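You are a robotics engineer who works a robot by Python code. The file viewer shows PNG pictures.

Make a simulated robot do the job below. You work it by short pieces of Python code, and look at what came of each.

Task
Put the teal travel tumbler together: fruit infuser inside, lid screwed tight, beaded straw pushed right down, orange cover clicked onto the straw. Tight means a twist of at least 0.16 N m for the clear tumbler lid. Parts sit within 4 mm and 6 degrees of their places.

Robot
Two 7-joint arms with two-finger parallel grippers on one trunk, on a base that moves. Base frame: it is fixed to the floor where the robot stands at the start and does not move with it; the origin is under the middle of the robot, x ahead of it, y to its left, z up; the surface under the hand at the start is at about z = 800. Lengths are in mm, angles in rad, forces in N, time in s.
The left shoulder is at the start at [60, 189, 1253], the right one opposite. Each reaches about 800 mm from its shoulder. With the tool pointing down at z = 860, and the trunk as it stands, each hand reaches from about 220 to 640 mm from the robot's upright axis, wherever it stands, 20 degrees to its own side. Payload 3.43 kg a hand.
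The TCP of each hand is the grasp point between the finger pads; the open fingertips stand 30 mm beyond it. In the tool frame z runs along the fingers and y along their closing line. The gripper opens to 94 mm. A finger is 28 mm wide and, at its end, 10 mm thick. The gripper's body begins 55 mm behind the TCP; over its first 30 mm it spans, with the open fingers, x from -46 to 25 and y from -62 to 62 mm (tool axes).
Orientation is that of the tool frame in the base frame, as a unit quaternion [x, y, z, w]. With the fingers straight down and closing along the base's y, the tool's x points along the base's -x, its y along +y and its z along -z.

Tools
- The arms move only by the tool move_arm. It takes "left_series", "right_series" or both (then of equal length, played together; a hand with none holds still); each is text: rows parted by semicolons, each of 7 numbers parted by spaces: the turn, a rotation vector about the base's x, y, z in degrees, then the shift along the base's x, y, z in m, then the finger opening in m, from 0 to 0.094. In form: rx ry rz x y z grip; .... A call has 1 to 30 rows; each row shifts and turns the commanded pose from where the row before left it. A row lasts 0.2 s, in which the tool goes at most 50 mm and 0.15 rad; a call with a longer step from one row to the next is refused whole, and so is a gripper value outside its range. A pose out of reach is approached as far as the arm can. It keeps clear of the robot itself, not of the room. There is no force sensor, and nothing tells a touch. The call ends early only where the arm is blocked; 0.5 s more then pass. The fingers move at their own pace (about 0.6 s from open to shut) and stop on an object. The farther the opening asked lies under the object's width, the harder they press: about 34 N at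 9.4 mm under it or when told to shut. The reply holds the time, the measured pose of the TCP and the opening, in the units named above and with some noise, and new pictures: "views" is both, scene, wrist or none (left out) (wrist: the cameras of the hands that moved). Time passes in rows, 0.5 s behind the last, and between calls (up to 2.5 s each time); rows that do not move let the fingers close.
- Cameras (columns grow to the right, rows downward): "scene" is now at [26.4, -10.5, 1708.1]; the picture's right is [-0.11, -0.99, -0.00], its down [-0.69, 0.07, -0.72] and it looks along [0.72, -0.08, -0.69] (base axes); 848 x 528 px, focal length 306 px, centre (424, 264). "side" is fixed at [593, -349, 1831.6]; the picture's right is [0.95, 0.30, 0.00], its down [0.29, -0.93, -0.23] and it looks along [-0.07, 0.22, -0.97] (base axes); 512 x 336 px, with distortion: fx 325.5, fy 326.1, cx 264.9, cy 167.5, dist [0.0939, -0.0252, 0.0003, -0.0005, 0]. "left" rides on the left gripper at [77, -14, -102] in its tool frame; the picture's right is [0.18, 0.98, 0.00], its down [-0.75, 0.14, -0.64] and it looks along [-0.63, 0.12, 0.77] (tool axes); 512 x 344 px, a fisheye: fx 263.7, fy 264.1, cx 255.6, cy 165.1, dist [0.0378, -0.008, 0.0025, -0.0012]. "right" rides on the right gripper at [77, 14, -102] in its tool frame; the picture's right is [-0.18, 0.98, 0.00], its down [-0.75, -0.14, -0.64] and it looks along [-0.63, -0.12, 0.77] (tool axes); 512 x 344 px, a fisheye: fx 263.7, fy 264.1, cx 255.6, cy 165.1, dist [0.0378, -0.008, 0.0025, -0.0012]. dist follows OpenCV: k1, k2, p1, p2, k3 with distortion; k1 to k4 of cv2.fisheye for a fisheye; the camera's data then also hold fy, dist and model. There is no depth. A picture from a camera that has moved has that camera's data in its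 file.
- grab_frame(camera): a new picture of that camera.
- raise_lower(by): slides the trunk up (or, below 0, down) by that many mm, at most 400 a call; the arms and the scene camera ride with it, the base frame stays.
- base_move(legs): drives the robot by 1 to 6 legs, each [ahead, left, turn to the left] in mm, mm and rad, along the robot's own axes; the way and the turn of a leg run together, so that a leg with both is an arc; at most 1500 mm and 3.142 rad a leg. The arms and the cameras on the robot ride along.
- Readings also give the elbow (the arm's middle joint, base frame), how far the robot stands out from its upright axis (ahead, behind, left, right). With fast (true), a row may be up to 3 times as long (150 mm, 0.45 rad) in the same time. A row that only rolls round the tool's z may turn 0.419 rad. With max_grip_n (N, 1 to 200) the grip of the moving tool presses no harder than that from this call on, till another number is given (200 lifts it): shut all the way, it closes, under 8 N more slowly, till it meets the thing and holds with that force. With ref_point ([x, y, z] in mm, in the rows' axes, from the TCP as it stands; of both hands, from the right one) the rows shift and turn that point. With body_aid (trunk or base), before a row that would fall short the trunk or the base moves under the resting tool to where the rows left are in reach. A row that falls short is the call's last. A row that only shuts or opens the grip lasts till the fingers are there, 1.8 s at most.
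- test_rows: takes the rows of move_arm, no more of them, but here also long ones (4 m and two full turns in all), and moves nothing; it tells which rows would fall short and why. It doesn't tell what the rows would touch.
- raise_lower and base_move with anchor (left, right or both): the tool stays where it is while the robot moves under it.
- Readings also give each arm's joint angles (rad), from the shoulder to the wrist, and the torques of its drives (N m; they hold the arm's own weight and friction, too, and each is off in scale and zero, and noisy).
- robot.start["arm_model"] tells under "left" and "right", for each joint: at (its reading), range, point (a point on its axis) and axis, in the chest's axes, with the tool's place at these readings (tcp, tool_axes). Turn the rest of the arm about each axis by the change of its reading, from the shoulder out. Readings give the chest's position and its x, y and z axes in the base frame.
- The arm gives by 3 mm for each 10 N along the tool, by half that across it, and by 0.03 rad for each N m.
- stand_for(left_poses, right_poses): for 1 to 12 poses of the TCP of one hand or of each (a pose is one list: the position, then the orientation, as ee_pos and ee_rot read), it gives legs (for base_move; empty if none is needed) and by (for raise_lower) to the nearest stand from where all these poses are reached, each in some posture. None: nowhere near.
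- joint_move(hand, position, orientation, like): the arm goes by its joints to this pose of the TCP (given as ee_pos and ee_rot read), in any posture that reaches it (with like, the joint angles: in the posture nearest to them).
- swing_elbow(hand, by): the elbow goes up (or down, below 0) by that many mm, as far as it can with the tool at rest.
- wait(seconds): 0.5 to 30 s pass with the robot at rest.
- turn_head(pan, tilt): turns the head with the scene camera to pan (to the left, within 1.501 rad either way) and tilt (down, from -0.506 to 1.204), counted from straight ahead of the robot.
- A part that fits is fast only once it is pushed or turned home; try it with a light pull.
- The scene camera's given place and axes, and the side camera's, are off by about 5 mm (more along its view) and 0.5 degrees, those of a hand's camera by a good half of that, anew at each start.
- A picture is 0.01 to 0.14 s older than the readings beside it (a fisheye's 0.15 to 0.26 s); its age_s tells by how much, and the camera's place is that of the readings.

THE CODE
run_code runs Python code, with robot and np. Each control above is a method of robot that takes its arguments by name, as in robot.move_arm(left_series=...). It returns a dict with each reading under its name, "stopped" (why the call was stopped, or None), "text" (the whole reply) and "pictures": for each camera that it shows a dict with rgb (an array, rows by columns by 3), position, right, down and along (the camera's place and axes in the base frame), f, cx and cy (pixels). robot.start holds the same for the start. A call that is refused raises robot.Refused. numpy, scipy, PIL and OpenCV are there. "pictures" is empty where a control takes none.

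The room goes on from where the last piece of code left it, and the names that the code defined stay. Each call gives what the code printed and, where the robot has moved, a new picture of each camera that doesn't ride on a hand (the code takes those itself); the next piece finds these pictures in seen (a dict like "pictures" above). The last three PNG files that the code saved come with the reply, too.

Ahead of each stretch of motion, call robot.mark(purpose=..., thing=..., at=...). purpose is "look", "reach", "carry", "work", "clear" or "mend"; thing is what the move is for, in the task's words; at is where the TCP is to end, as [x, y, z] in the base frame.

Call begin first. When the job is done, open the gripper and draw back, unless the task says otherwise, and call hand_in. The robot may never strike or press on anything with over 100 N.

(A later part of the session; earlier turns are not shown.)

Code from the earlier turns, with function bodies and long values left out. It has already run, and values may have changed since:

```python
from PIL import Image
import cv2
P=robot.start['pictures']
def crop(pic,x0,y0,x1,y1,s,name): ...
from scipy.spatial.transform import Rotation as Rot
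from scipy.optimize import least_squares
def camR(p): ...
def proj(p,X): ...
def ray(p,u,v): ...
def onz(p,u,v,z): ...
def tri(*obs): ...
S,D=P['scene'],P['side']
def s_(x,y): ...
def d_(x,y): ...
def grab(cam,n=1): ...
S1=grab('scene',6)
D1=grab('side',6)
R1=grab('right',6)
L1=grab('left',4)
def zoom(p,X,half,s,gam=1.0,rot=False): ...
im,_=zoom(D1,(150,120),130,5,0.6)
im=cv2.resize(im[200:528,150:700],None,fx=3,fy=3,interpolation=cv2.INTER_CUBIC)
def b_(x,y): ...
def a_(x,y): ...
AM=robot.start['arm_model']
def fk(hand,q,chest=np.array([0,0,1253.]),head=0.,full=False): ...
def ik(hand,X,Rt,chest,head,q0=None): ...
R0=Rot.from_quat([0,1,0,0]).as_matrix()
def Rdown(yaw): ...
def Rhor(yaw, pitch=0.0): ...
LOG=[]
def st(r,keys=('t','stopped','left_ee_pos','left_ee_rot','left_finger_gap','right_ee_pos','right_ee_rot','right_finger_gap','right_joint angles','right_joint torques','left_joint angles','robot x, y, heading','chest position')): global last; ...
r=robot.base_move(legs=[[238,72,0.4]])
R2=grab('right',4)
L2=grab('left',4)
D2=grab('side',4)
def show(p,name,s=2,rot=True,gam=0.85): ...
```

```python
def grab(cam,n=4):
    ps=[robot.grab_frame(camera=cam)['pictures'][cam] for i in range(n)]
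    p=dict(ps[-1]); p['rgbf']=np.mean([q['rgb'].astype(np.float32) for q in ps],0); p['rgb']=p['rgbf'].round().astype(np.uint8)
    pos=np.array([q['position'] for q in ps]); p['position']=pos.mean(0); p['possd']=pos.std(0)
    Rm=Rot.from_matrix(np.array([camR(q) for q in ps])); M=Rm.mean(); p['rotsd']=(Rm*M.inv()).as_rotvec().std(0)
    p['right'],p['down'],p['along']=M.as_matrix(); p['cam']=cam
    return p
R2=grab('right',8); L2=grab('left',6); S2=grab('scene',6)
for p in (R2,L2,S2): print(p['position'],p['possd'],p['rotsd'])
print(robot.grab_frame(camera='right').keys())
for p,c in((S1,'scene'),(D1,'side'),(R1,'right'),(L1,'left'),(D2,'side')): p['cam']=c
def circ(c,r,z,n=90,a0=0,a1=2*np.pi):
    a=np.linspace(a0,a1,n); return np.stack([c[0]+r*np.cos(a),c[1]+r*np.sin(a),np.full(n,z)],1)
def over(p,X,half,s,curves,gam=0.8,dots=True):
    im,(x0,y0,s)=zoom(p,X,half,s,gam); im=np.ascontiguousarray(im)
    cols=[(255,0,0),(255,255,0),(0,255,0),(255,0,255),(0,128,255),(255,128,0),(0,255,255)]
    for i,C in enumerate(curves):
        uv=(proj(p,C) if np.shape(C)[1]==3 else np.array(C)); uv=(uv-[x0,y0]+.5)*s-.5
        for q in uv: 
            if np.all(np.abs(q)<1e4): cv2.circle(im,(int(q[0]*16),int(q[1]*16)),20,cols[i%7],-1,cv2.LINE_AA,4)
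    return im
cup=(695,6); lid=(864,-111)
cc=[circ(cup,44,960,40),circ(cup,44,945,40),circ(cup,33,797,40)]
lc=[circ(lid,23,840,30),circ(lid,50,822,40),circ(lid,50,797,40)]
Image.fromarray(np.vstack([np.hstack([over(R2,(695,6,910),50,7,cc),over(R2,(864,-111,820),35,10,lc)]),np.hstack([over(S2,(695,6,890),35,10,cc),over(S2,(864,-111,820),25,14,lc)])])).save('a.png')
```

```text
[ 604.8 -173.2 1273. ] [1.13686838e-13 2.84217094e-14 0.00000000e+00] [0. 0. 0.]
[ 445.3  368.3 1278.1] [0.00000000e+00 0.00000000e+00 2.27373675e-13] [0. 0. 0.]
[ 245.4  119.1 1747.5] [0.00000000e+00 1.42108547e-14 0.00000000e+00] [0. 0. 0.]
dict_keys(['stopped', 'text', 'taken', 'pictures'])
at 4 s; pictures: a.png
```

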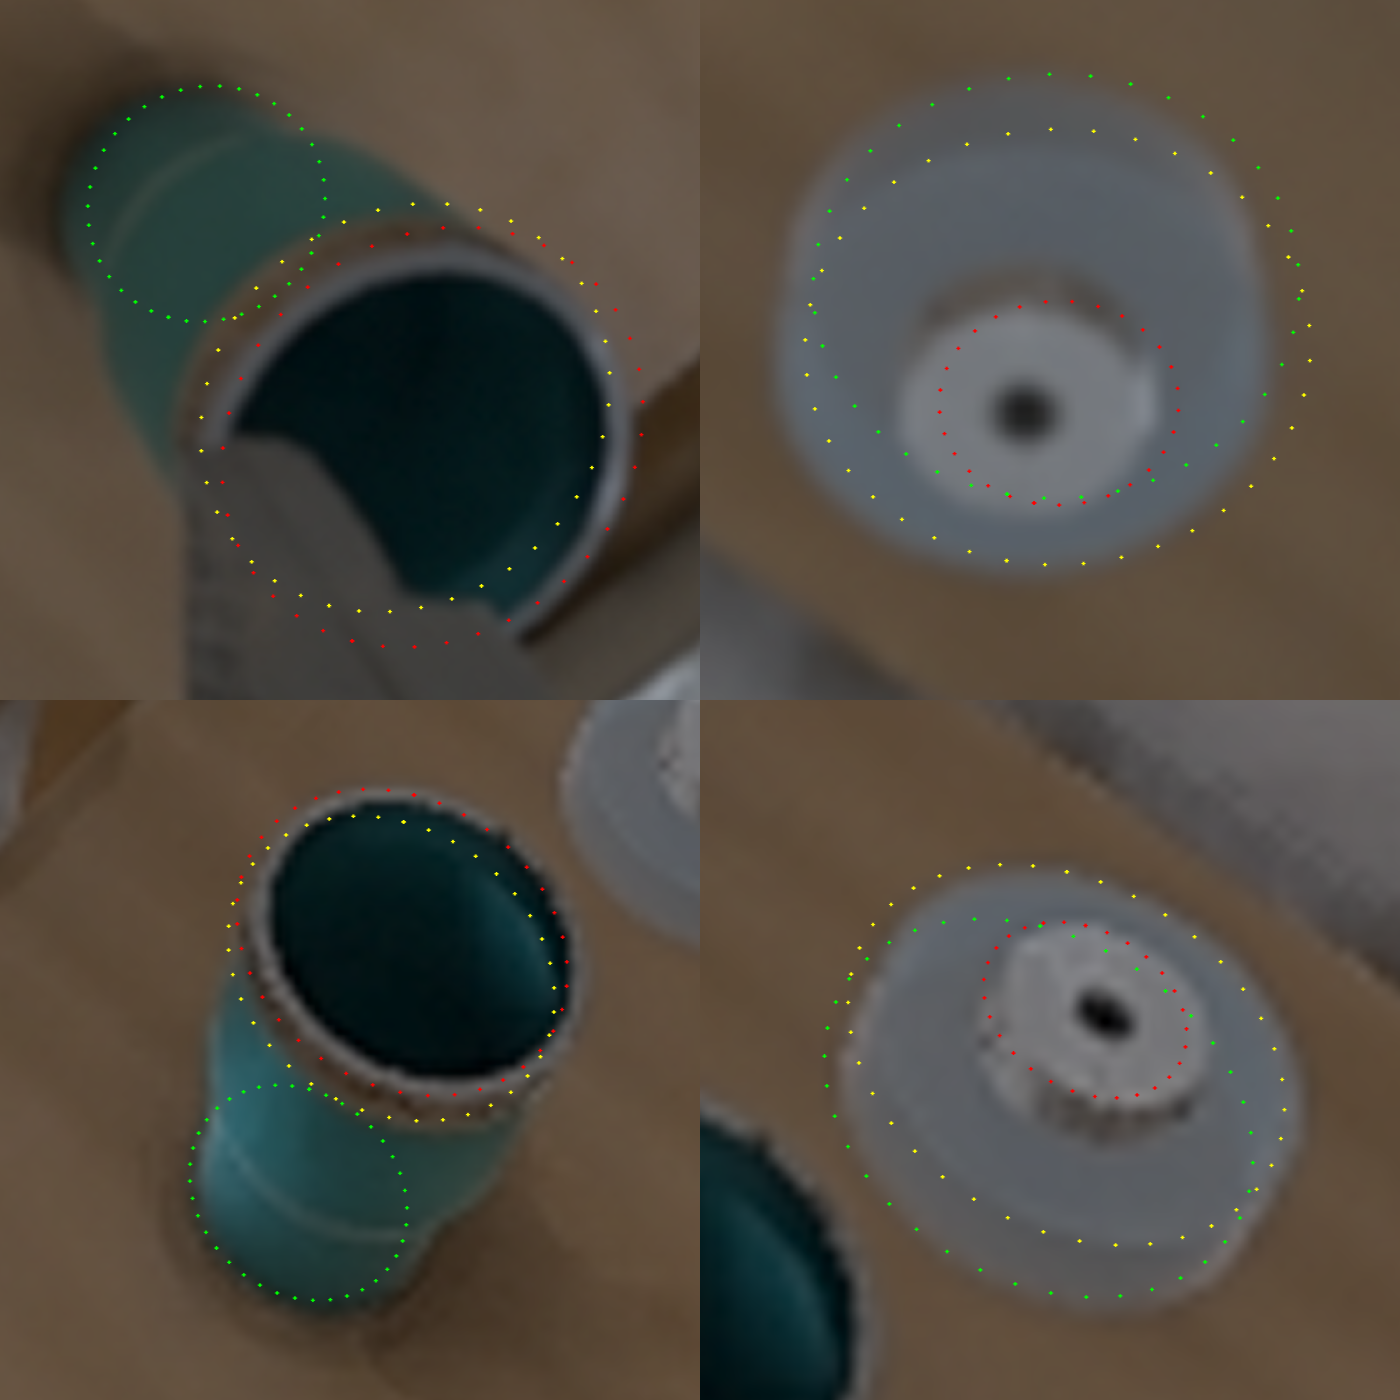

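```python
from scipy.ndimage import map_coordinates, gaussian_filter
CAL={c:np.zeros(6) for c in('scene','side','left','right')}
def cor(p,cal=None):
    e=(CAL if cal is None else cal)[p['cam']]; Rm=camR(p); q=dict(p)
    q['position']=np.array(p['position'])+e[:3]@Rm
    Rn=Rot.from_rotvec(e[3:]).as_matrix().T@Rm
    q['right'],q['down'],q['along']=Rn; return q
def chan(p,ch):
    a=p['rgbf']
    if ch=='L': return a.mean(2)
    if ch=='R': return a[...,0]
    if ch=='BR': return a[...,2]-a[...,0]
    if ch=='GR': return a[...,1]-a[...,0]
    if ch=='RB': return a[...,0]-a[...,2]
    if ch=='B': return a[...,2]
def edges(p,uv,nrm,ch,pol,w=2.,minc=3):
    I=chan(p,ch); t=np.arange(-w-1,w+1.01,0.1); out=[];ok=[]
    for q,n in zip(uv,nrm):
        P_=q[None]+t[:,None]*n[None]
        if P_.min()<1 or P_[:,0].max()>I.shape[1]-2 or P_[:,1].max()>I.shape[0]-2: out.append(q);ok.append(False);continue
        x0,y0=np.maximum(P_.min(0).astype(int)-4,0); x1,y1=P_.max(0).astype(int)+6
        v=map_coordinates(I[y0:y1,x0:x1],[P_[:,1]-y0,P_[:,0]-x0],order=3,mode='nearest')
        g=(v[10:]-v[:-10]); g=g*pol if pol else np.abs(g); tt=t[5:-5]; i=np.argmax(g)
        out.append(q+tt[i]*n); ok.append(2<i<len(g)-3 and g[i]>minc)
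    return np.array(out),np.array(ok)
def cnorm(q,c,r,z,a):
    X=np.stack([c[0]+r*np.cos(a),c[1]+r*np.sin(a),np.full(len(a),z)],1); uv=proj(q,X)
    T=proj(q,X+0.1*np.stack([-np.sin(a),np.cos(a),0*a],1))-uv; T/=np.linalg.norm(T,axis=1)[:,None]
    N=np.stack([T[:,1],-T[:,0]],1); s=np.sign(((uv-proj(q,[c[0],c[1],z]))*N).sum(1)); return uv,N*s[:,None]
def rays(q,uv):
    fx=q['f']; fy=q.get('fy',fx); m=q.get('model'); K=np.array([[fx,0,q['cx']],[0,fy,q['cy']],[0,0,1.]]); pt=np.array(uv,float)[None]
    if m=='fisheye': xy=cv2.fisheye.undistortPoints(pt,K,np.array(q['dist'],float))[0]
    elif m=='radial': xy=cv2.undistortPoints(pt,K,np.array(q['dist'],float)).reshape(-1,2)
    else: xy=(pt[0]-[q['cx'],q['cy']])/fx
    d=np.c_[xy,np.ones(len(xy))]@camR(q); return d/np.linalg.norm(d,axis=1)[:,None]
def cres(q,pts,c,r,z):
    d=rays(q,pts); o=q['position']; X=o+d*((z-o[2])/d[:,2])[:,None]
    a=np.arctan2(X[:,1]-c[1],X[:,0]-c[0]); uv,N=cnorm(q,c,r,z,a); return ((pts-uv)*N).sum(1)
def cedge(p,c,r,z,ch,pol,rng=None,sh=5,w=1.5,n=60,minc=3):
    # rng: angular range in deg relative to the direction toward the camera
    q=cor(p); a0=np.arctan2(q['position'][1]-c[1],q['position'][0]-c[0])
    a=a0+np.radians(np.linspace(*(rng or(-180,174)),n)); uv,N=cnorm(q,c,r,z,a); I=gaussian_filter(chan(p,ch),0.5)
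    best=(-1e9,np.zeros(2))
    for dx in np.arange(-sh,sh+.01,.5):
        for dy in np.arange(-sh,sh+.01,.5):
            A=uv+[dx,dy]+N*.7;B=uv+[dx,dy]-N*.7
            g=map_coordinates(I,A.T[::-1],order=1)-map_coordinates(I,B.T[::-1],order=1)
            g=g*pol if pol else np.abs(g)
            s=np.sum(np.sign(g)*np.sqrt(np.abs(g)))
            if s>best[0]: best=(s,np.array([dx,dy]))
    e,ok=edges(p,uv+best[1],N,ch,pol,w,minc); return e[ok]
E={}
cup=(695,6); lid=(864,-111); inf=(600,-398); stand=(450,-252.5)
V=dict(S1=S1,D1=D1,R1=R1,L1=L1,S2=S2,R2=R2,L2=L2)
for v in('S1','D1','S2','R2'): E[v,'cup_in']=cedge(V[v],cup,40,960,'R',1)
for v in('S1','D1','S2','R2'): E[v,'knob']=cedge(V[v],lid,23.5,840,'R',-1,rng=(70,290),n=40)
for v in('S1','D1','S2','R2'): E[v,'hole']=cedge(V[v],lid,6,840,'L',1,n=20,w=1)
for v in('S1','D1','R1'): E[v,'flange']=cedge(V[v],inf,45,875,'B',-1,rng=(-110,110) if v=='R1' else None)
for v in('S1','D1','R1'): E[v,'col_in']=cedge(V[v],inf,25,888,'L',1,rng=(-110,110) if v=='R1' else None)
for v in('S1','D1','R1','L1'): E[v,'stand']=cedge(V[v],stand,50,802,'B',-1)
def sheet(items,name='a.png',cols=4,sz=380):
    ims=[cv2.resize(i,(sz,sz),interpolation=cv2.INTER_AREA) for i in items]
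    while len(ims)%cols: ims.append(np.zeros_like(ims[0]))
    Image.fromarray(np.vstack([np.hstack(ims[i:i+cols]) for i in range(0,len(ims),cols)])).save(name)
its=[]
for ks in (('cup_in',),('knob','hole'),('flange','col_in'),('stand',)):
    for v in V:
        if (v,ks[0]) in E:
            e=E[v,ks[0]]; h=int(np.ptp(e,axis=0).max()*.75)+3; its.append(over(V[v],(e.max(0)+e.min(0))/2,h,max(3,200//h),[E[v,k] for k in ks]))
sheet(its)
```

```text
at 4 s; pictures: a.png
```

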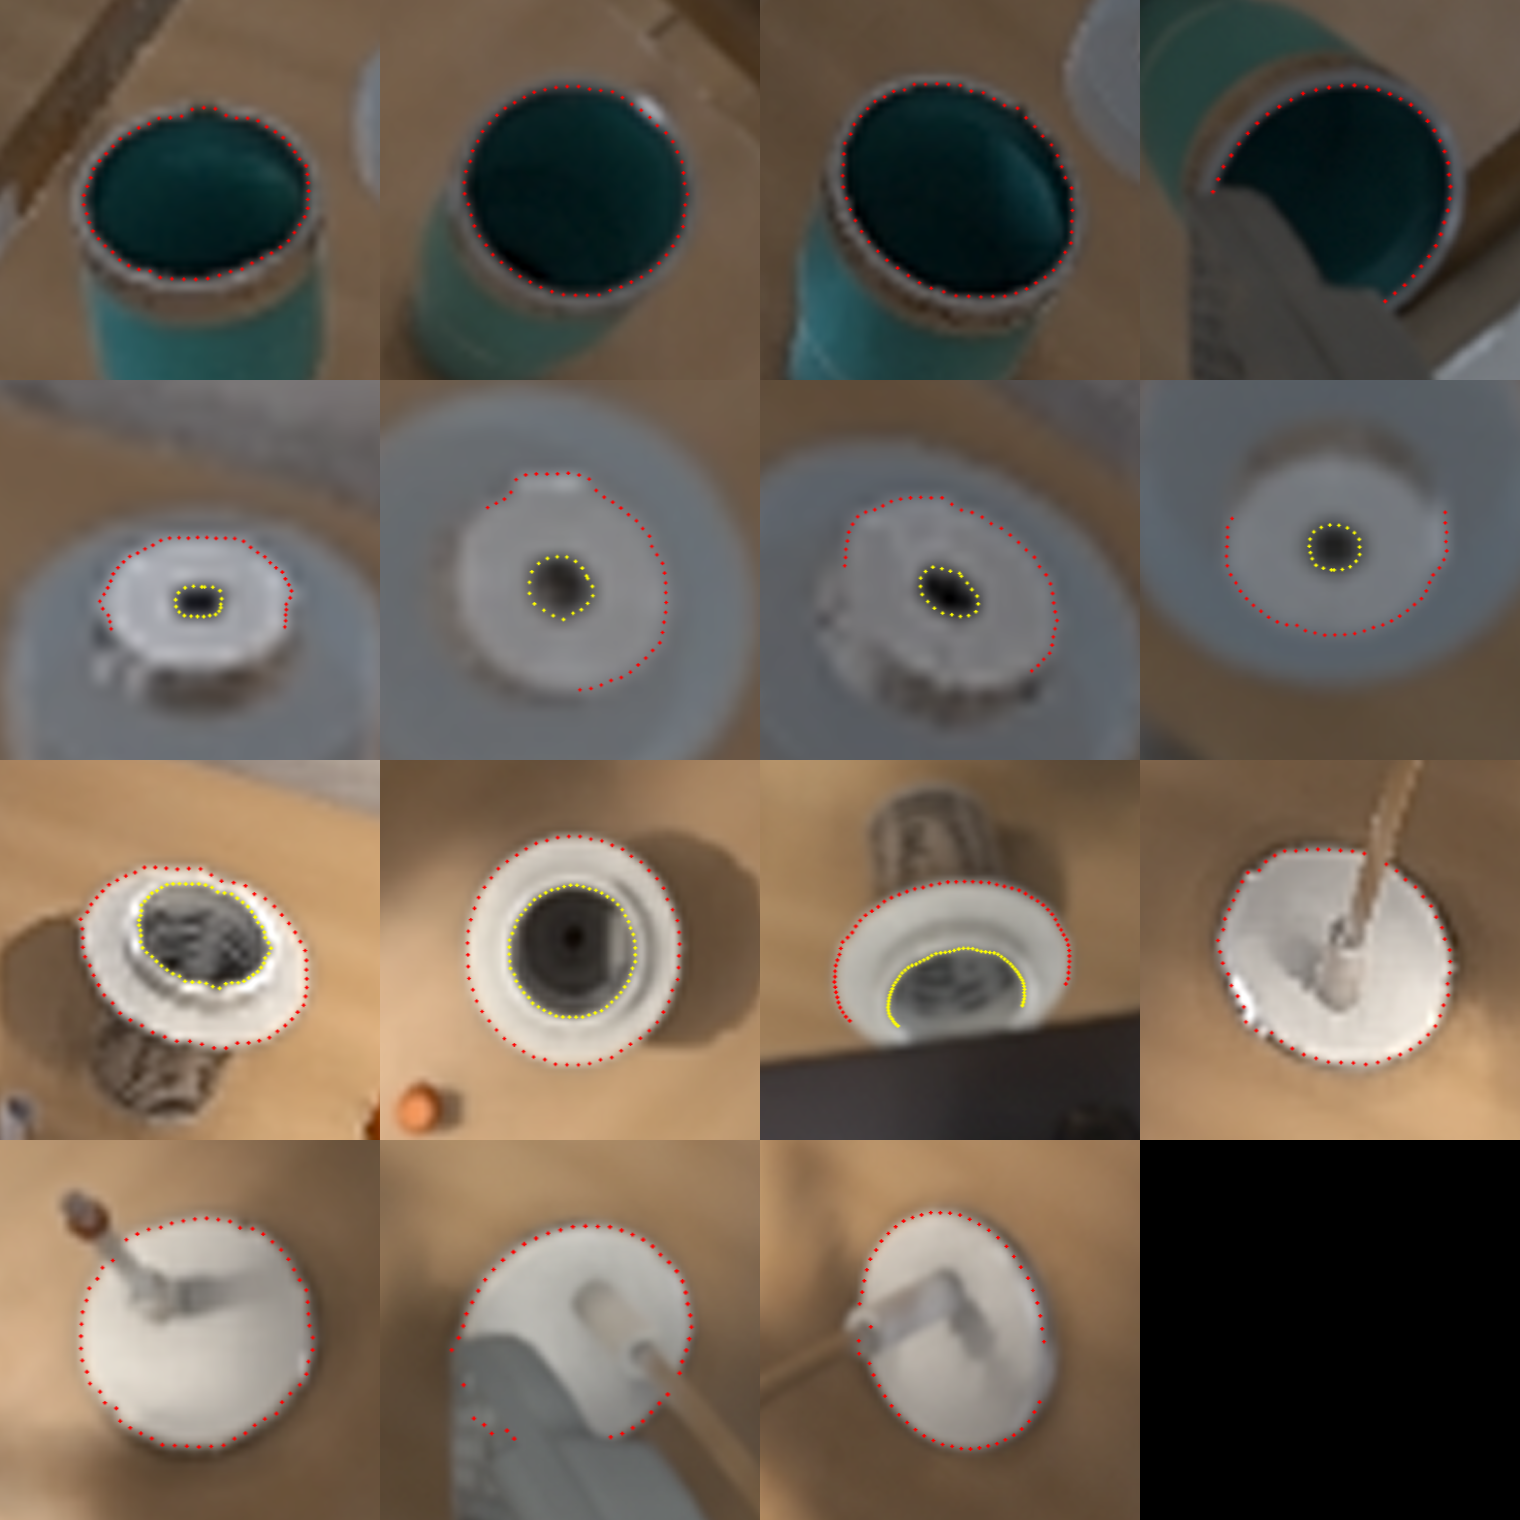

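```python
# circles: name -> (centre key, r key, z key)
PAR=dict(cup_x=695,cup_y=6,lid_x=864,lid_y=-111,inf_x=600,inf_y=-398,stand_x=450,stand_y=-252,
  cup_in_r=40,cup_in_z=960,knob_r=23.5,knob_z=840,hole_r=6,flange_r=45,flange_z=875,col_in_r=25,col_in_z=888,stand_r=50,stand_z=802,
  cover_x=556,cover_y=-483,cover_z=812,bead_x=431,bead_y=-247,bead_z=1016)
CIR=dict(cup_in=('cup','cup_in_r','cup_in_z'),knob=('lid','knob_r','knob_z'),hole=('lid','hole_r','knob_z'),flange=('inf','flange_r','flange_z'),col_in=('inf','col_in_r','col_in_z'),stand=('stand','stand_r','stand_z'))
def blob(p,X,half=7,thr=0.5):
    u,v=proj(cor(p),X)[0]; x0=int(u)-half;y0=int(v)-half; a=p['rgbf'][y0:y0+2*half+1,x0:x0+2*half+1]
    s=(a[...,0]-a[...,1])/(a.sum(2)+10); bg=np.median(s); w=np.clip((s-bg)/(s.max()-bg)-0.3,0,0.4); yy,xx=np.mgrid[:a.shape[0],:a.shape[1]]
    return np.array([x0+(w*xx).sum()/w.sum(),y0+(w*yy).sum()/w.sum()])
PT={}
for v in('S1','D1','R1'):
    PT[v,'cover']=blob(V[v],(556,-483,812),10); PT[v,'bead']=blob(V[v],(431,-247,1016),10)
print(PT)
WV={}
def ba(views=None,verbose=True,extra=None):
    ks=list(PAR); cams=list(CAL); n=len(ks)
    pri=np.concatenate([np.r_[[3,3,5] if c in('scene','side') else [2,2,2],[.006]*3 if c in('scene','side') else [.0035]*3] for c in cams])
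    x0=np.r_[[PAR[k] for k in ks],np.concatenate([CAL[c] for c in cams])/pri]
    def un(x): return dict(zip(ks,x[:n])),{c:(x[n:]*pri)[6*i:6*i+6] for i,c in enumerate(cams)}
    def f(x,rep=False):
        pr,cal=un(x); Q={v:cor(V[v],cal) for v in V}; out=[]
        for (v,k),e in E.items():
            if len(e)==0: continue
            c,rk,zk=CIR[k]; d=cres(Q[v],e,(pr[c+'_x'],pr[c+'_y']),pr[rk],pr[zk])
            if rep: print(v,k,len(e),'mean %.2f rms %.2f'%(np.median(d),np.median(np.abs(d))*1.48))
            d=np.sign(d)*np.sqrt(np.log1p((d/.4)**2))*.4
            out.append(d/0.25*np.sqrt(min(1,8/len(e)))*WV.get((v,k),1))
        for (v,k),uv in PT.items():
            d=proj(Q[v],[pr[k+'_x'],pr[k+'_y'],pr[k+'_z']])[0]-uv
            if rep: print(v,k,d.round(2))
            out.append(d/0.35*WV.get((v,k),1))
        out.append(x[n:]); out.append((x[:n]-x0[:n])/50)
        if extra: out.append(extra(pr,cal))
        return np.concatenate(out)
    s=least_squares(f,x0); pr,cal=un(s.x); PAR.update(pr); CAL.update(cal)
    sd=np.sqrt(np.diag(np.linalg.inv(s.jac.T@s.jac)))
    if verbose: f(s.x,True)
    print('; '.join('%s %.1f(%.1f)'%(k,pr[k],d) for k,d in zip(ks,sd)))
    for i,c in enumerate(cams): print(c,cal[c][:3].round(1),np.degrees(cal[c][3:]).round(2),'sd',(sd[n:]*pri)[6*i:6*i+3].round(1))
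ba()
```

```text
{('S1', 'cover'): array([544.57221142, 339.13365726]), ('S1', 'bead'): array([497.3909936 , 344.93557922]), ('D1', 'cover'): array([238.82690904, 287.70421832]), ('D1', 'bead'): array([216.12341378, 187.34726895]), ('R1', 'cover'): array([250.11275793, 151.15118255]), ('R1', 'bead'): array([426.11897782, 147.97400677])}
S1 cup_in 60 mean -0.02 rms 0.14
D1 cup_in 60 mean 0.01 rms 0.12
S2 cup_in 60 mean 0.08 rms 0.18
R2 cup_in 39 mean -0.04 rms 0.10
S1 knob 40 mean -0.10 rms 0.17
D1 knob 40 mean -0.05 rms 0.19
S2 knob 40 mean -0.05 rms 0.13
R2 knob 40 mean 0.11 rms 0.22
S1 hole 20 mean -0.06 rms 0.11
D1 hole 20 mean 0.22 rms 0.32
S2 hole 20 mean -0.03 rms 0.12
R2 hole 20 mean -0.11 rms 0.17
S1 flange 60 mean 0.02 rms 0.30
D1 flange 60 mean -0.04 rms 0.11
R1 flange 60 mean 0.14 rms 0.26
S1 col_in 60 mean -0.04 rms 0.24
D1 col_in 60 mean 0.03 rms 0.09
R1 col_in 60 mean -0.03 rms 0.16
S1 stand 59 mean -0.06 rms 0.24
D1 stand 59 mean -0.19 rms 0.36
R1 stand 47 mean 0.04 rms 0.19
L1 stand 55 mean 0.14 rms 0.32
S1 cover [ 0.24 -0.26]
S1 bead [ 0.08 -0.56]
D1 cover [ 0.09 -0.01]
D1 bead [-0.09 -0.39]
R1 cover [ 0.1  -0.19]
R1 bead [-0.15 -0.19]
cup_x 698.1(1.7); cup_y 1.3(1.5); lid_x 863.7(2.2); lid_y -115.4(1.9); inf_x 601.6(1.9); inf_y -399.0(2.0); stand_x 455.0(1.7); stand_y -253.2(1.8); cup_in_r 39.7(0.2); cup_in_z 969.6(1.9); knob_r 23.3(0.2); knob_z 848.2(2.2); hole_r 6.0(0.1); flange_r 43.9(0.2); flange_z 880.1(1.9); col_in_r 25.0(0.2); col_in_z 894.3(1.9); stand_r 49.8(0.2); stand_z 807.4(2.1); cover_x 559.8(2.2); cover_y -483.4(2.3); cover_z 807.9(2.6); bead_x 436.8(1.5); bead_y -247.7(1.6); bead_z 1015.4(1.8)
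scene [ 1.3 -4.   8.4] [0.03 0.29 0.3 ] sd [2.1 2.1 1.5]
side [ 1.8 -1.6  4.6] [-0.12  0.2   0.18] sd [2.3 2.4 2.1]
left [-1.4 -0.5  0.5] [0.03 0.03 0.05] sd [1.7 1.7 1.7]
right [ 0.  -0.5 -1.6] [-0.29  0.25  0.02] sd [1.7 1.5 1.6]
at 4 s; pictures: none, as the robot has not moved
```

```python
def silh(p,c,zs,r0,ch,pol,w=3.):
    q=cor(p); o=q['position']; c=np.array(c); d=c-o[:2]; D_=np.linalg.norm(d); a0=np.arctan2(-d[1],-d[0]); res=[]
    for sgn in (1,-1):
        rr=np.array([r0(z) if callable(r0) else r0 for z in zs]); a=a0+sgn*np.arccos(rr/D_)
        X=np.stack([c[0]+rr*np.cos(a),c[1]+rr*np.sin(a),zs],1); uv=proj(q,X)
        T=proj(q,X+[0,0,1])-uv; T/=np.linalg.norm(T,axis=1)[:,None]; N=np.stack([T[:,1],-T[:,0]],1)
        N*=np.sign(((uv-proj(q,np.c_[np.tile(c,(len(zs),1)),zs]))*N).sum(1))[:,None]
        e,ok=edges(p,uv,N,ch,pol,w); dd=rays(q,e); h=dd[:,:2]/np.linalg.norm(dd[:,:2],axis=1)[:,None]
        r=np.abs(h[:,0]*d[1]-h[:,1]*d[0]); zz=o[2]+(h@d)*dd[:,2]/np.linalg.norm(dd[:,:2],axis=1)
        res.append((np.where(ok,r,np.nan),zz,e))
    return res
cup=(PAR['cup_x'],PAR['cup_y']); zs=np.arange(810,966,10.)
prof=lambda z: np.interp(z,[800,865,900,970],[34,35,43,44])
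np.set_printoptions(linewidth=200,suppress=True,precision=2)
print(zs); its=[]
for v in('S1','R1','R2','S2','D1','L2'):
    a,b=silh(V[v],cup,zs,prof,'GR',-1); print(v); print(a[0].round(1)); print(b[0].round(1)); print(' mean',((a[0]+b[0])/2).round(1))
    h=dict(S1=32,R1=48,R2=52,S2=34,D1=28,L2=45)[v]
    its.append(over(cor(V[v]),(*cup,895),h,6,[a[2],b[2],circ(cup,44,969.6,40),circ(cup,44,953,40),circ(cup,34,801,40)]))
sheet(its,cols=3,sz=520)
```

```text
[810. 820. 830. 840. 850. 860. 870. 880. 890. 900. 910. 920. 930. 940. 950. 960.]
S1
[33.  33.9 34.4 34.6 35.4 37.6 39.9 41.5 42.  42.6 43.1 44.2 45.4 45.5 39.4 39.9]
[33.5 33.3 33.8 35.  35.2 37.4 39.9 41.8 41.8 42.4 42.9 43.3 44.8 44.3 39.9 39.1]
 mean [33.3 33.6 34.1 34.8 35.3 37.5 39.9 41.6 41.9 42.5 43.  43.8 45.1 44.9 39.7 39.5]
R1
[32.3 33.5 33.4 34.1 34.5 35.4 38.2 40.4 42.  42.3 42.4 42.3 42.7 44.5  nan 43.9]
[33.1 33.5 33.7 33.8 34.2 35.4 37.9 41.1 42.4 42.  41.7 42.3 41.8  nan  nan  nan]
 mean [32.7 33.5 33.6 34.  34.4 35.4 38.  40.8 42.2 42.1 42.1 42.3 42.2  nan  nan  nan]
R2
[33.4 33.9 34.8 36.6 39.3  nan 41.5 42.2 42.5 42.5 42.8 43.6 44.2 43.7  nan  nan]
[34.2 34.1 35.2 37.9 39.7  nan  nan 42.6 42.3 42.8 43.3 44.2 44.3 42.4 43.3 43.6]
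 mean [33.8 34.  35.  37.2 39.5  nan  nan 42.4 42.4 42.7 43.1 43.9 44.2 43.1  nan  nan]
S2
[34.2 34.  35.  37.8 39.5 41.2 42.1 42.3 42.5 42.7 43.6 44.8 45.1 44.3 43.5 43.4]
[34.2 34.6 35.  36.9 39.  40.5 42.  42.  42.4 43.3 44.  44.6 44.5 44.1 43.5 42.3]
 mean [34.2 34.3 35.  37.3 39.3 40.9 42.  42.1 42.4 43.  43.8 44.7 44.8 44.2 43.5 42.8]
D1
[34.7 35.5 37.2 38.6 39.9 40.9 41.8 42.2 43.3 43.2 43.1 43.  42.  43.  43.7 41.4]
[34.8 36.6 37.4 39.7 41.  42.4 42.6 43.3 44.  44.2 44.4 43.9 42.3 41.6 41.8 42.5]
 mean [34.8 36.1 37.3 39.1 40.5 41.6 42.2 42.8 43.7 43.7 43.7 43.4 42.1 42.3 42.7 41.9]
L2
[33.9 33.9 34.9 35.2 35.8 37.1 40.7 42.7 43.   nan  nan  nan  nan  nan  nan  nan]
[33.3 33.9 34.2 34.6 35.  36.4 39.2 41.  41.9 42.  42.  42.1  nan  nan  nan  nan]
 mean [33.6 33.9 34.6 34.9 35.4 36.7 39.9 41.9 42.5  nan  nan  nan  nan  nan  nan  nan]
at 4 s; pictures: a.png
```

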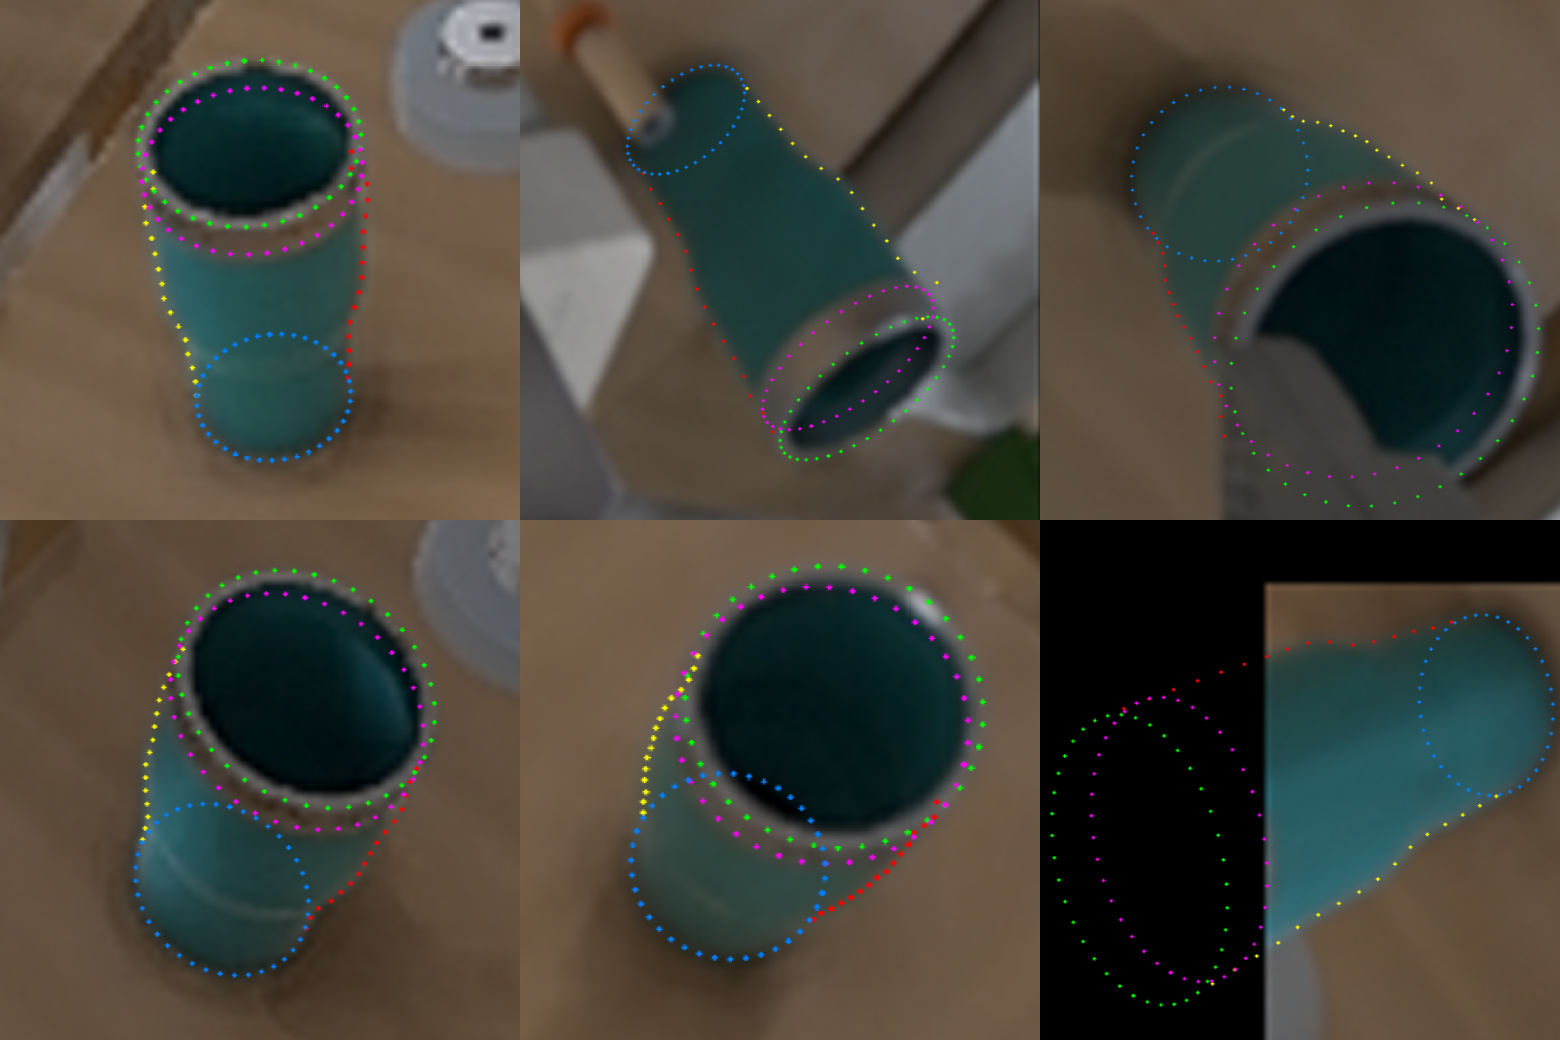

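```python
from scipy.spatial.transform import Slerp
from scipy.interpolate import CubicSpline, PchipInterpolator
CMD={}
def meas(r,h): return np.array(r[h+'_ee_pos'],float),Rot.from_quat(r[h+'_ee_rot']).as_matrix()
MOUNT={}
for h,sg in(('left',-1),('right',1)):
    Rc=camR(P[h]); Rt=R0; M=Rot.from_matrix(Rc@Rt).as_matrix(); print(h,M.round(4).tolist()); MOUNT[h]=M
# mirror symmetric nominal mount
a=np.radians(10.65); al=np.array([-0.6307,-0.119,0.7669]); rt=np.array([-0.1848,0.9828,0]); al=al-rt*(al@rt); al/=np.linalg.norm(al); rt/=np.linalg.norm(rt)
MOUNT['right']=np.array([rt,np.cross(al,rt),al]); MOUNT['left']=MOUNT['right']*np.array([[-1,1,-1],[1,-1,1],[1,-1,1]])
print(MOUNT)
OFF=dict(left=np.array([77,-14,-102.]),right=np.array([77,14,-102.]))
def tcp(p):
    h=p['cam']; Rt=Rot.from_matrix(camR(p).T@MOUNT[h]).as_matrix(); return np.array(p['position'])-Rt@OFF[h],Rt
for p in(R1,R2,L1,L2):
    X,Rt=tcp(p); print(X,Rot.from_matrix(Rt@R0.T).as_rotvec().round(4).tolist())
CMD['right']=[*tcp(R2),94.]; CMD['left']=[*tcp(L2),94.]
def plan(h,way,n,ease=True,start=None):
    # way: list of (pos,R,grip); path through them, n rows; returns poses
    X0,Rr,g0=start or CMD[h]; Xs=[X0]+[np.array(w[0],float) for w in way]; Rs=[Rr]+[w[1] for w in way]; gs=[g0]+[w[2] for w in way]
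    L=[max(np.linalg.norm(Xs[i+1]-Xs[i]),330*Rot.from_matrix(Rs[i+1]@Rs[i].T).magnitude(),1e-3) for i in range(len(way))]
    s=np.r_[0,np.cumsum(L)]/sum(L); t=np.arange(1,n+1)/n
    if ease and n>2:
        v=np.minimum(1,np.minimum(np.arange(1,n+1),np.arange(n,0,-1))/min(3.5,n/2)); t=np.cumsum(v)/v.sum()
    t=np.clip(t,0,1); s[-1]=1
    Xp=PchipInterpolator(s,np.array(Xs))(t); Rp=Slerp(s,Rot.from_matrix(np.array(Rs)))(t).as_matrix(); gp=np.interp(t,s,gs)
    return list(zip(Xp,Rp,gp))
def rows(h,poses):
    X,Rr,g=CMD[h]; out=[]
    for x,r,gg in poses:
        rv=np.degrees(Rot.from_matrix(r@Rr.T).as_rotvec()); d=(x-X)/1000
        out.append('%.4f %.4f %.4f %.6f %.6f %.6f %.5f'%(*rv,*d,gg/1000)); X,Rr=x,r
    return '; '.join(out)
def test(**k):
    r=robot.test_rows(**{h+'_series':rows(h,ps) for h,ps in k.items()}); print(r['text'])
def run(quiet=False,opts={},**k):
    global last
    r=robot.move_arm(**{h+'_series':rows(h,ps) for h,ps in k.items()},views='none',**opts); last=r; LOG.append({a:b for a,b in r.items() if a!='pictures'})
    for h,ps in k.items(): CMD[h]=[np.array(ps[-1][0],float),ps[-1][1],ps[-1][2]]
    if r['stopped'] or not quiet:
        print('t',r['t'],'stopped',r['stopped'],'chest z',r['chest position'][2])
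        for h in k:
            X,Rt=meas(r,h); print(h,'cmd',CMD[h][0].round(1),'err',(X-CMD[h][0]).round(1),'rot err',np.degrees(Rot.from_matrix(Rt@CMD[h][1].T).as_rotvec()).round(2),'gap',r[h+'_finger_gap'],'\n  q',r[h+'_joint angles'],'tq',r[h+'_joint torques'])
    return r
def look(h,n=4):
    p=grab(h,n); X,Rt=tcp(p); p['tcp']=X; p['Rt']=Rt
    print(h,'cam-tcp',X.round(1),'minus cmd',(X-CMD[h][0]).round(1),'rot',np.degrees(Rot.from_matrix(Rt@CMD[h][1].T).as_rotvec()).round(2)); return p
YL=-0.6; dl=np.array([np.cos(YL),np.sin(YL),0]); cupX=np.array([PAR['cup_x'],PAR['cup_y'],918.])
pl=plan('left',[(cupX-dl*100,Rhor(YL),94)],18)
pr=plan('right',[((PAR['inf_x'],PAR['inf_y'],975),Rdown(0.39),80)],18)
test(left=pl,right=pr)
```

```text
left [[0.1848, 0.9828, -0.0017], [-0.7542, 0.1407, -0.6414], [-0.6301, 0.1199, 0.7672]]
right [[-0.1848, 0.9828, -0.0006], [-0.7533, -0.142, -0.6421], [-0.6312, -0.1182, 0.7666]]
{'left': array([[ 0.18,  0.98, -0.  ],
       [-0.75,  0.14, -0.64],
       [-0.63,  0.12,  0.77]]), 'right': array([[-0.18,  0.98,  0.  ],
       [-0.75, -0.14, -0.64],
       [-0.63, -0.12,  0.77]])}
[ 323.16 -429.95 1130.03] [0.0005, -0.0005, 0.0]
[ 681.15 -156.61 1170.9 ] [0.0005, 0.0013, 0.3932]
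[ 382.81  158.97 1136.26] [0.0016, 0.0008, 0.0]
[ 510.77  410.89 1175.97] [0.0029, 0.0029, 0.3921]
left hand would fall short: row 9, 10, 11, 12, 13, 14, 15, 16, 17, 18 (row 9: joint 2, 5 at its end (1 is at the shoulder); short by 11.0 mm and 0.035 rad; the last pose is in reach with the trunk moved by -50.0 mm; with body_aid the robot looks for a place from which the rows are in reach)
at 4 s; pictures: scene, side
```

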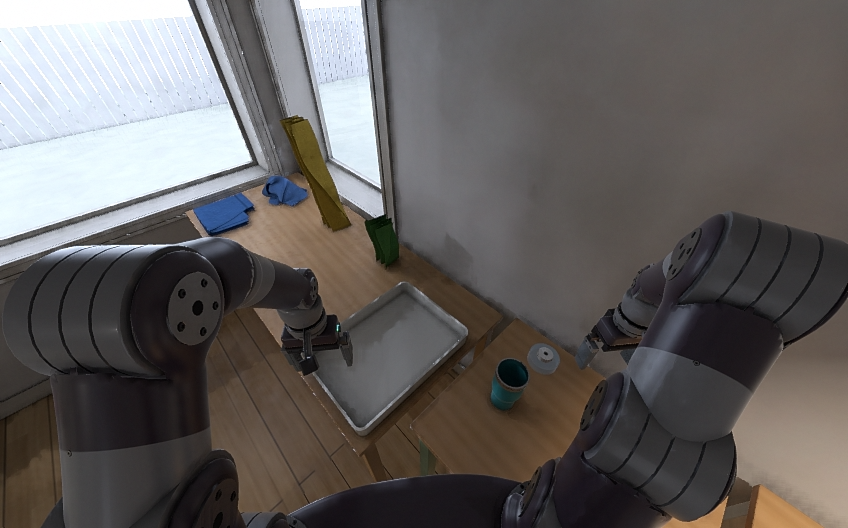

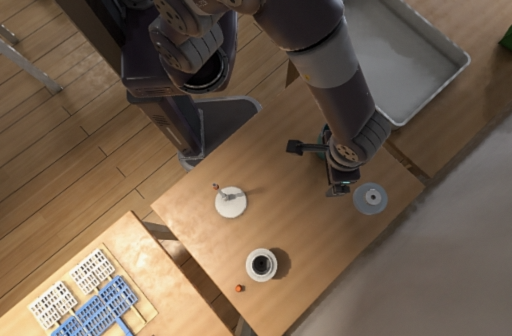

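```python
def base():
    x,y,h=last['robot x, y, heading']; return np.array([x,y,last['chest position'][2]]),h
def jplan(h,X,Rt,g,n,q1=None):
    ch,hd=base(); q0=np.array(last[h+'_joint angles'])
    m=AM[h]; lo,hi=np.array(m['range']).T; qs=q0 if q1 is None else np.array(q1)
    def f(q):
        x,r=fk(h,q,ch,hd); return np.r_[x-X,200*Rot.from_matrix(r@Rt.T).as_rotvec(),0.3*(q-qs)]
    q1=least_squares(f,np.clip(qs,lo+1e-3,hi-1e-3),bounds=(lo,hi)).x; print('q1',q1)
    v=np.minimum(1,np.minimum(np.arange(1,n+1),np.arange(n,0,-1))/3.); t=np.cumsum(v)/v.sum()
    x0,r0=fk(h,q0,ch,hd); x1,r1=fk(h,q1,ch,hd); e0=CMD[h][0]-x0; e1=X-x1
    w0=Rot.from_matrix(CMD[h][1]@r0.T).as_rotvec(); w1=Rot.from_matrix(Rt@r1.T).as_rotvec(); out=[]
    for s in t:
        x,r=fk(h,q0+(q1-q0)*s,ch,hd); out.append((x+e0*(1-s)+e1*s,Rot.from_rotvec(w0*(1-s)+w1*s).as_matrix()@r,CMD[h][2]+(g-CMD[h][2])*s))
    return out
def steps(h,ps):
    a=[CMD[h]]+list(ps); print('max step',max(np.linalg.norm(a[i+1][0]-a[i][0]) for i in range(len(ps))).round(1),max(Rot.from_matrix(a[i+1][1]@a[i][1].T).magnitude() for i in range(len(ps))).round(3))
YL=-0.58; dl=np.array([np.cos(YL),np.sin(YL),0])
pl=jplan('left',cupX-dl*100,Rhor(YL),94,18,q1=[-0.95,1.4,0.6,1.2,0,-1.6,0]); steps('left',pl)
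print(np.array([p[0] for p in pl]).round())
test(left=pl,right=pr)
```

```text
q1 [-0.94  1.51  0.6   1.13 -0.04 -1.67 -0.  ]
Traceback (most recent call last):
  File "code12", line 19, in <module>
    pl=jplan('left',cupX-dl*100,Rhor(YL),94,18,q1=[-0.95,1.4,0.6,1.2,0,-1.6,0]); steps('left',pl)
                                                                                 ~~~~~^^^^^^^^^^^
  File "code12", line 17, in steps
    a=[CMD[h]]+list(ps); print('max step',max(np.linalg.norm(a[i+1][0]-a[i][0]) for i in range(len(ps))).round(1),max(Rot.from_matrix(a[i+1][1]@a[i][1].T).magnitude() for i in range(len(ps))).round(3))
                                                                                                                  ^^^^^^^^^^^^^^^^^^^^^^^^^^^^^^^^^^^^^^^^^^^^^^^^^^^^^^^^^^^^^^^^^^^^^^^^^^^^^^^^^^^
AttributeError: 'float' object has no attribute 'round'
at 4 s; pictures: none, as the robot has not moved
```

```python
def steps(h,ps):
    a=[CMD[h]]+list(ps); print('max step %.1f %.3f'%(max(np.linalg.norm(a[i+1][0]-a[i][0]) for i in range(len(ps))),max(Rot.from_matrix(a[i+1][1]@a[i][1].T).magnitude() for i in range(len(ps)))))
steps('left',pl)
print(np.array([p[0] for p in pl]).round())
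test(left=pl,right=pr)
```

```text
max step 44.8 0.116
[[ 524.  409. 1169.]
 [ 550.  404. 1154.]
 [ 588.  392. 1133.]
 [ 622.  376. 1111.]
 [ 653.  356. 1090.]
 [ 680.  333. 1070.]
 [ 702.  307. 1050.]
 [ 719.  278. 1031.]
 [ 730.  249. 1013.]
 [ 736.  218.  997.]
 [ 735.  188.  981.]
 [ 729.  159.  967.]
 [ 716.  132.  954.]
 [ 698.  107.  942.]
 [ 675.   86.  933.]
 [ 647.   69.  924.]
 [ 626.   60.  920.]
 [ 614.   56.  918.]]
every row is in reach
at 4 s; pictures: scene, side
```

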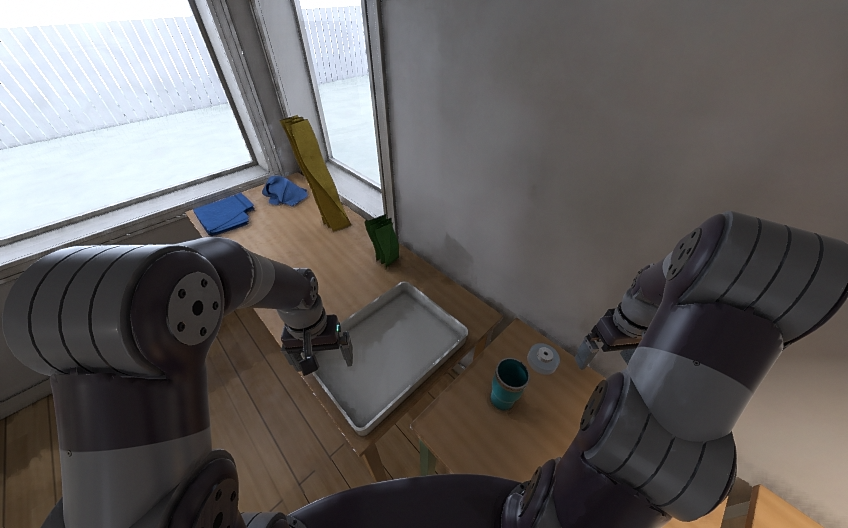

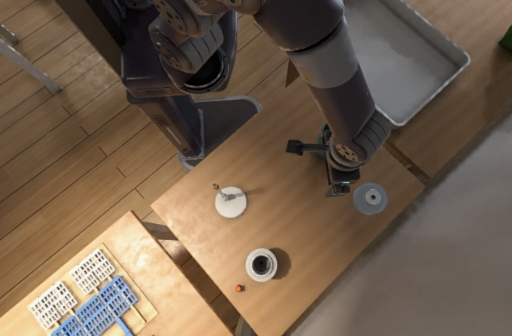

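```python
def box(x0,x1,y0,y1,z0,z1,d=8):
    g=np.meshgrid(*[np.linspace(a,b,max(2,int((b-a)/d)+1)) for a,b in((x0,x1),(y0,y1),(z0,z1))]); return np.stack([k.ravel() for k in g],1)
def handpts(h,g):
    s=1 if h=='right' else -1
    return np.vstack([box(-14,14,g/2,g/2+11,0,30,4),box(-14,14,-g/2-11,-g/2,0,30,4),box(-16,16,g/2,g/2+18,-55,0,5),box(-16,16,-g/2-18,-g/2,-55,0,5),box(-46,25,-62,62,-85,-55),box(-50,45,-62,62,-130,-85,12),box(-50,50,-50,50,-260,-130,20),box(62,120,14*s-25,14*s+25,-145,-92,10)])
OBS=dict(cup=(698.1,1.3,44,970),straw=(437,-247.5,9,1052),lid=(863.7,-115.4,51,849),inf=(601.6,-399,45,895),cover=(559.8,-483.4,11,822))
def clear(h,ps,skip=()):
    a=[CMD[h]]+list(ps); out={}
    for i,(x,r,g) in enumerate(a):
        Q=handpts(h,g)@r.T+x; d={}
        for k,(cx,cy,rr,zt) in OBS.items():
            if k in skip: continue
            dr=np.hypot(Q[:,0]-cx,Q[:,1]-cy)-rr; dz=Q[:,2]-zt
            d[k]=np.where((dr<0)&(dz<0),np.maximum(dr,dz),np.hypot(np.maximum(dr,0),np.maximum(dz,0))).min()
        d['table']=Q[:,2].min()-801; d['wall']=896-(Q[:,0]*.877-Q[:,1]*.48).max()
        for k,v in d.items():
            if k not in out or v<out[k][0]: out[k]=(round(float(v),1),i)
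    print(h,'clearance',out)
clear('left',pl)
ch,hd=base(); sh=ch[:2]+Rot.from_euler('z',hd).as_matrix()[:2,:2]@[58.7,189.7]
X0=CMD['left'][0]; X1=cupX-dl*100
a0,a1=[np.arctan2(*(X[:2]-sh)[::-1]) for X in(X0,X1)]; r0,r1=[np.linalg.norm(X[:2]-sh) for X in(X0,X1)]; print(a0,a1,r0,r1)
YL=a1; dl=np.array([np.cos(YL),np.sin(YL),0]); X1=cupX-dl*100
n=19; v=np.minimum(1,np.minimum(np.arange(1,n+1),np.arange(n,0,-1))/3.); t=np.cumsum(v)/v.sum()
roll0=0.393-a0; pl=[]
w0=Rot.from_matrix(CMD['left'][1]@Rdown(0.393).T).as_rotvec()
for s in t:
    sa=1-(1-s)**1.25; a=a0+(a1-a0)*sa; rr=r0+(r1-r0)*s
    Rr=Rot.from_rotvec(w0*(1-s)).as_matrix()@Rhor(a,np.pi/2*(1-s))@Rot.from_euler('z',-roll0*(1-s)).as_matrix()
    pl.append((np.r_[sh+rr*np.array([np.cos(a),np.sin(a)]),X0[2]+(918-X0[2])*sa],Rr,94.))
pr=plan('right',[((PAR['inf_x'],PAR['inf_y'],975),Rdown(0.39),80)],19)
steps('left',pl); clear('left',pl); clear('right',pr); print(pl[-1][0],X1)
test(left=pl,right=pr)
```

```text
left clearance {'cup': (-16.5, 15), 'straw': (277.7, 18), 'lid': (193.1, 14), 'inf': (345.3, 18), 'cover': (473.1, 18), 'table': (-3.0, 18), 'wall': (288.9, 12)}
0.29667692404301554 -0.559260771377345 325.40914271824056 489.41689456321865
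max step 29.6 0.114
left clearance {'cup': (39.2, 19), 'straw': (277.7, 19), 'lid': (230.1, 19), 'inf': (345.2, 19), 'cover': (473.1, 19), 'table': (-3.0, 19), 'wall': (350.7, 19)}
right clearance {'cup': (171.7, 4), 'straw': (124.0, 13), 'lid': (280.4, 10), 'inf': (50.0, 19), 'cover': (131.6, 19), 'table': (144.0, 19), 'wall': (97.2, 19)}
[614.43  56.09 918.  ] [613.31  54.34 918.  ]
every row is in reach
at 4 s; pictures: scene, side
```

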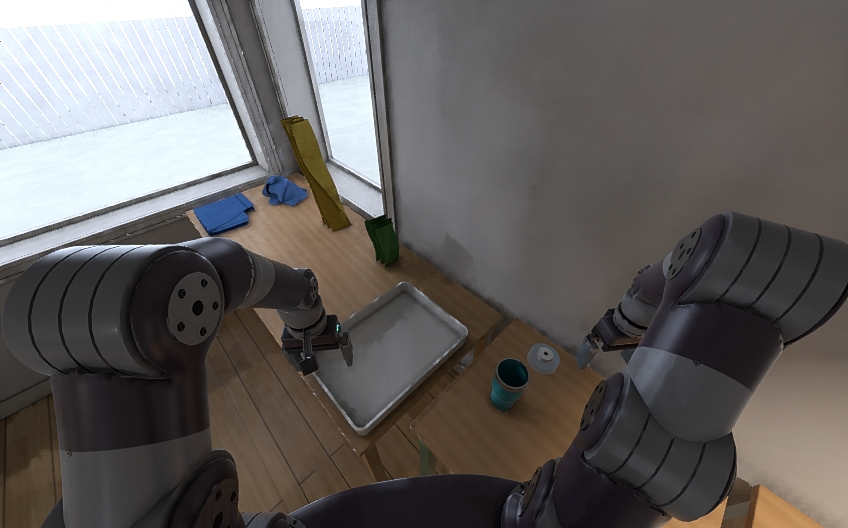

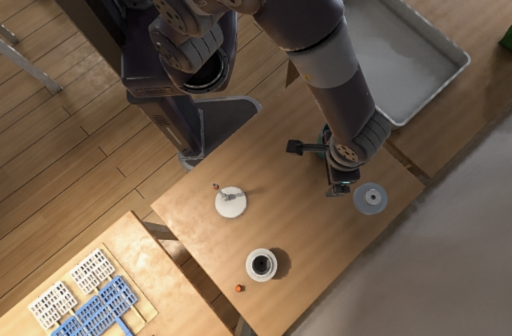

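```python
def Rtop(yaw,pitch=0.): return Rhor(yaw,pitch)@Rot.from_euler('z',np.pi).as_matrix()
print(Rtop(0))
ch,hd=base()
for yw in(-0.8,-0.9,-1.0,-1.1,-1.2,-1.3):
    d=np.array([np.cos(yw),np.sin(yw),0])
    for back in(12,100):
        print(yw,back,ik('left',cupX-d*back,Rtop(yw),ch,hd,[-0.8,1.6,0.3,0.9,-0.6,-1.4,-2.9]))
X,Rt=tcp(R2)
hp=box(62,120,-11,39,-145,-92,30)@Rt.T+X
im1=over(cor(D2),X+Rt@[60,0,-110],45,8,[hp],0.5)
X,Rt=tcp(L2); hp=box(62,120,-39,11,-145,-92,30)@Rt.T+X
im2=over(cor(S2),X+Rt@[40,0,-110],45,8,[hp],0.5)
Image.fromarray(np.hstack([im1,im2])).save('a.png')
```

```text
[[ 0.  0.  1.]
 [ 0. -1.  0.]
 [ 1.  0. -0.]]
-0.8 12 (array([-0.82,  1.58,  0.73,  0.46, -0.4 , -1.23, -3.  ]), 0.0)
-0.8 100 (array([-0.71,  1.36,  1.35,  0.13, -0.5 , -1.31, -3.  ]), 0.0)
-0.9 12 (array([-0.77,  1.72,  0.31,  0.84, -0.54, -1.33, -3.  ]), 0.0)
-0.9 100 (array([-0.63,  1.39,  1.11,  0.42, -0.67, -1.39, -3.  ]), 0.0)
-1.0 12 (array([-0.72,  1.76,  0.26,  0.8 , -0.69, -1.32, -2.94]), 0.0)
-1.0 100 (array([-0.56,  1.47,  0.82,  0.66, -0.84, -1.44, -3.  ]), 0.0)
-1.1 12 (array([-0.68,  1.82,  0.2 ,  0.73, -0.85, -1.3 , -2.85]), 0.0)
-1.1 100 (array([-0.51,  1.63,  0.42,  0.93, -0.99, -1.48, -3.  ]), 0.0)
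-1.2 12 (array([-0.65,  1.9 ,  0.12,  0.65, -1.  , -1.29, -2.74]), 0.0)
-1.2 100 (array([-0.47,  1.71,  0.3 ,  0.86, -1.14, -1.46, -2.9 ]), 0.0)
-1.3 12 (array([-0.63,  2.05, -0.02,  0.5 , -1.15, -1.29, -2.59]), 0.0)
-1.3 100 (array([-0.44,  1.81,  0.2 ,  0.74, -1.27, -1.45, -2.77]), 0.0)
at 4 s; pictures: a.png
```

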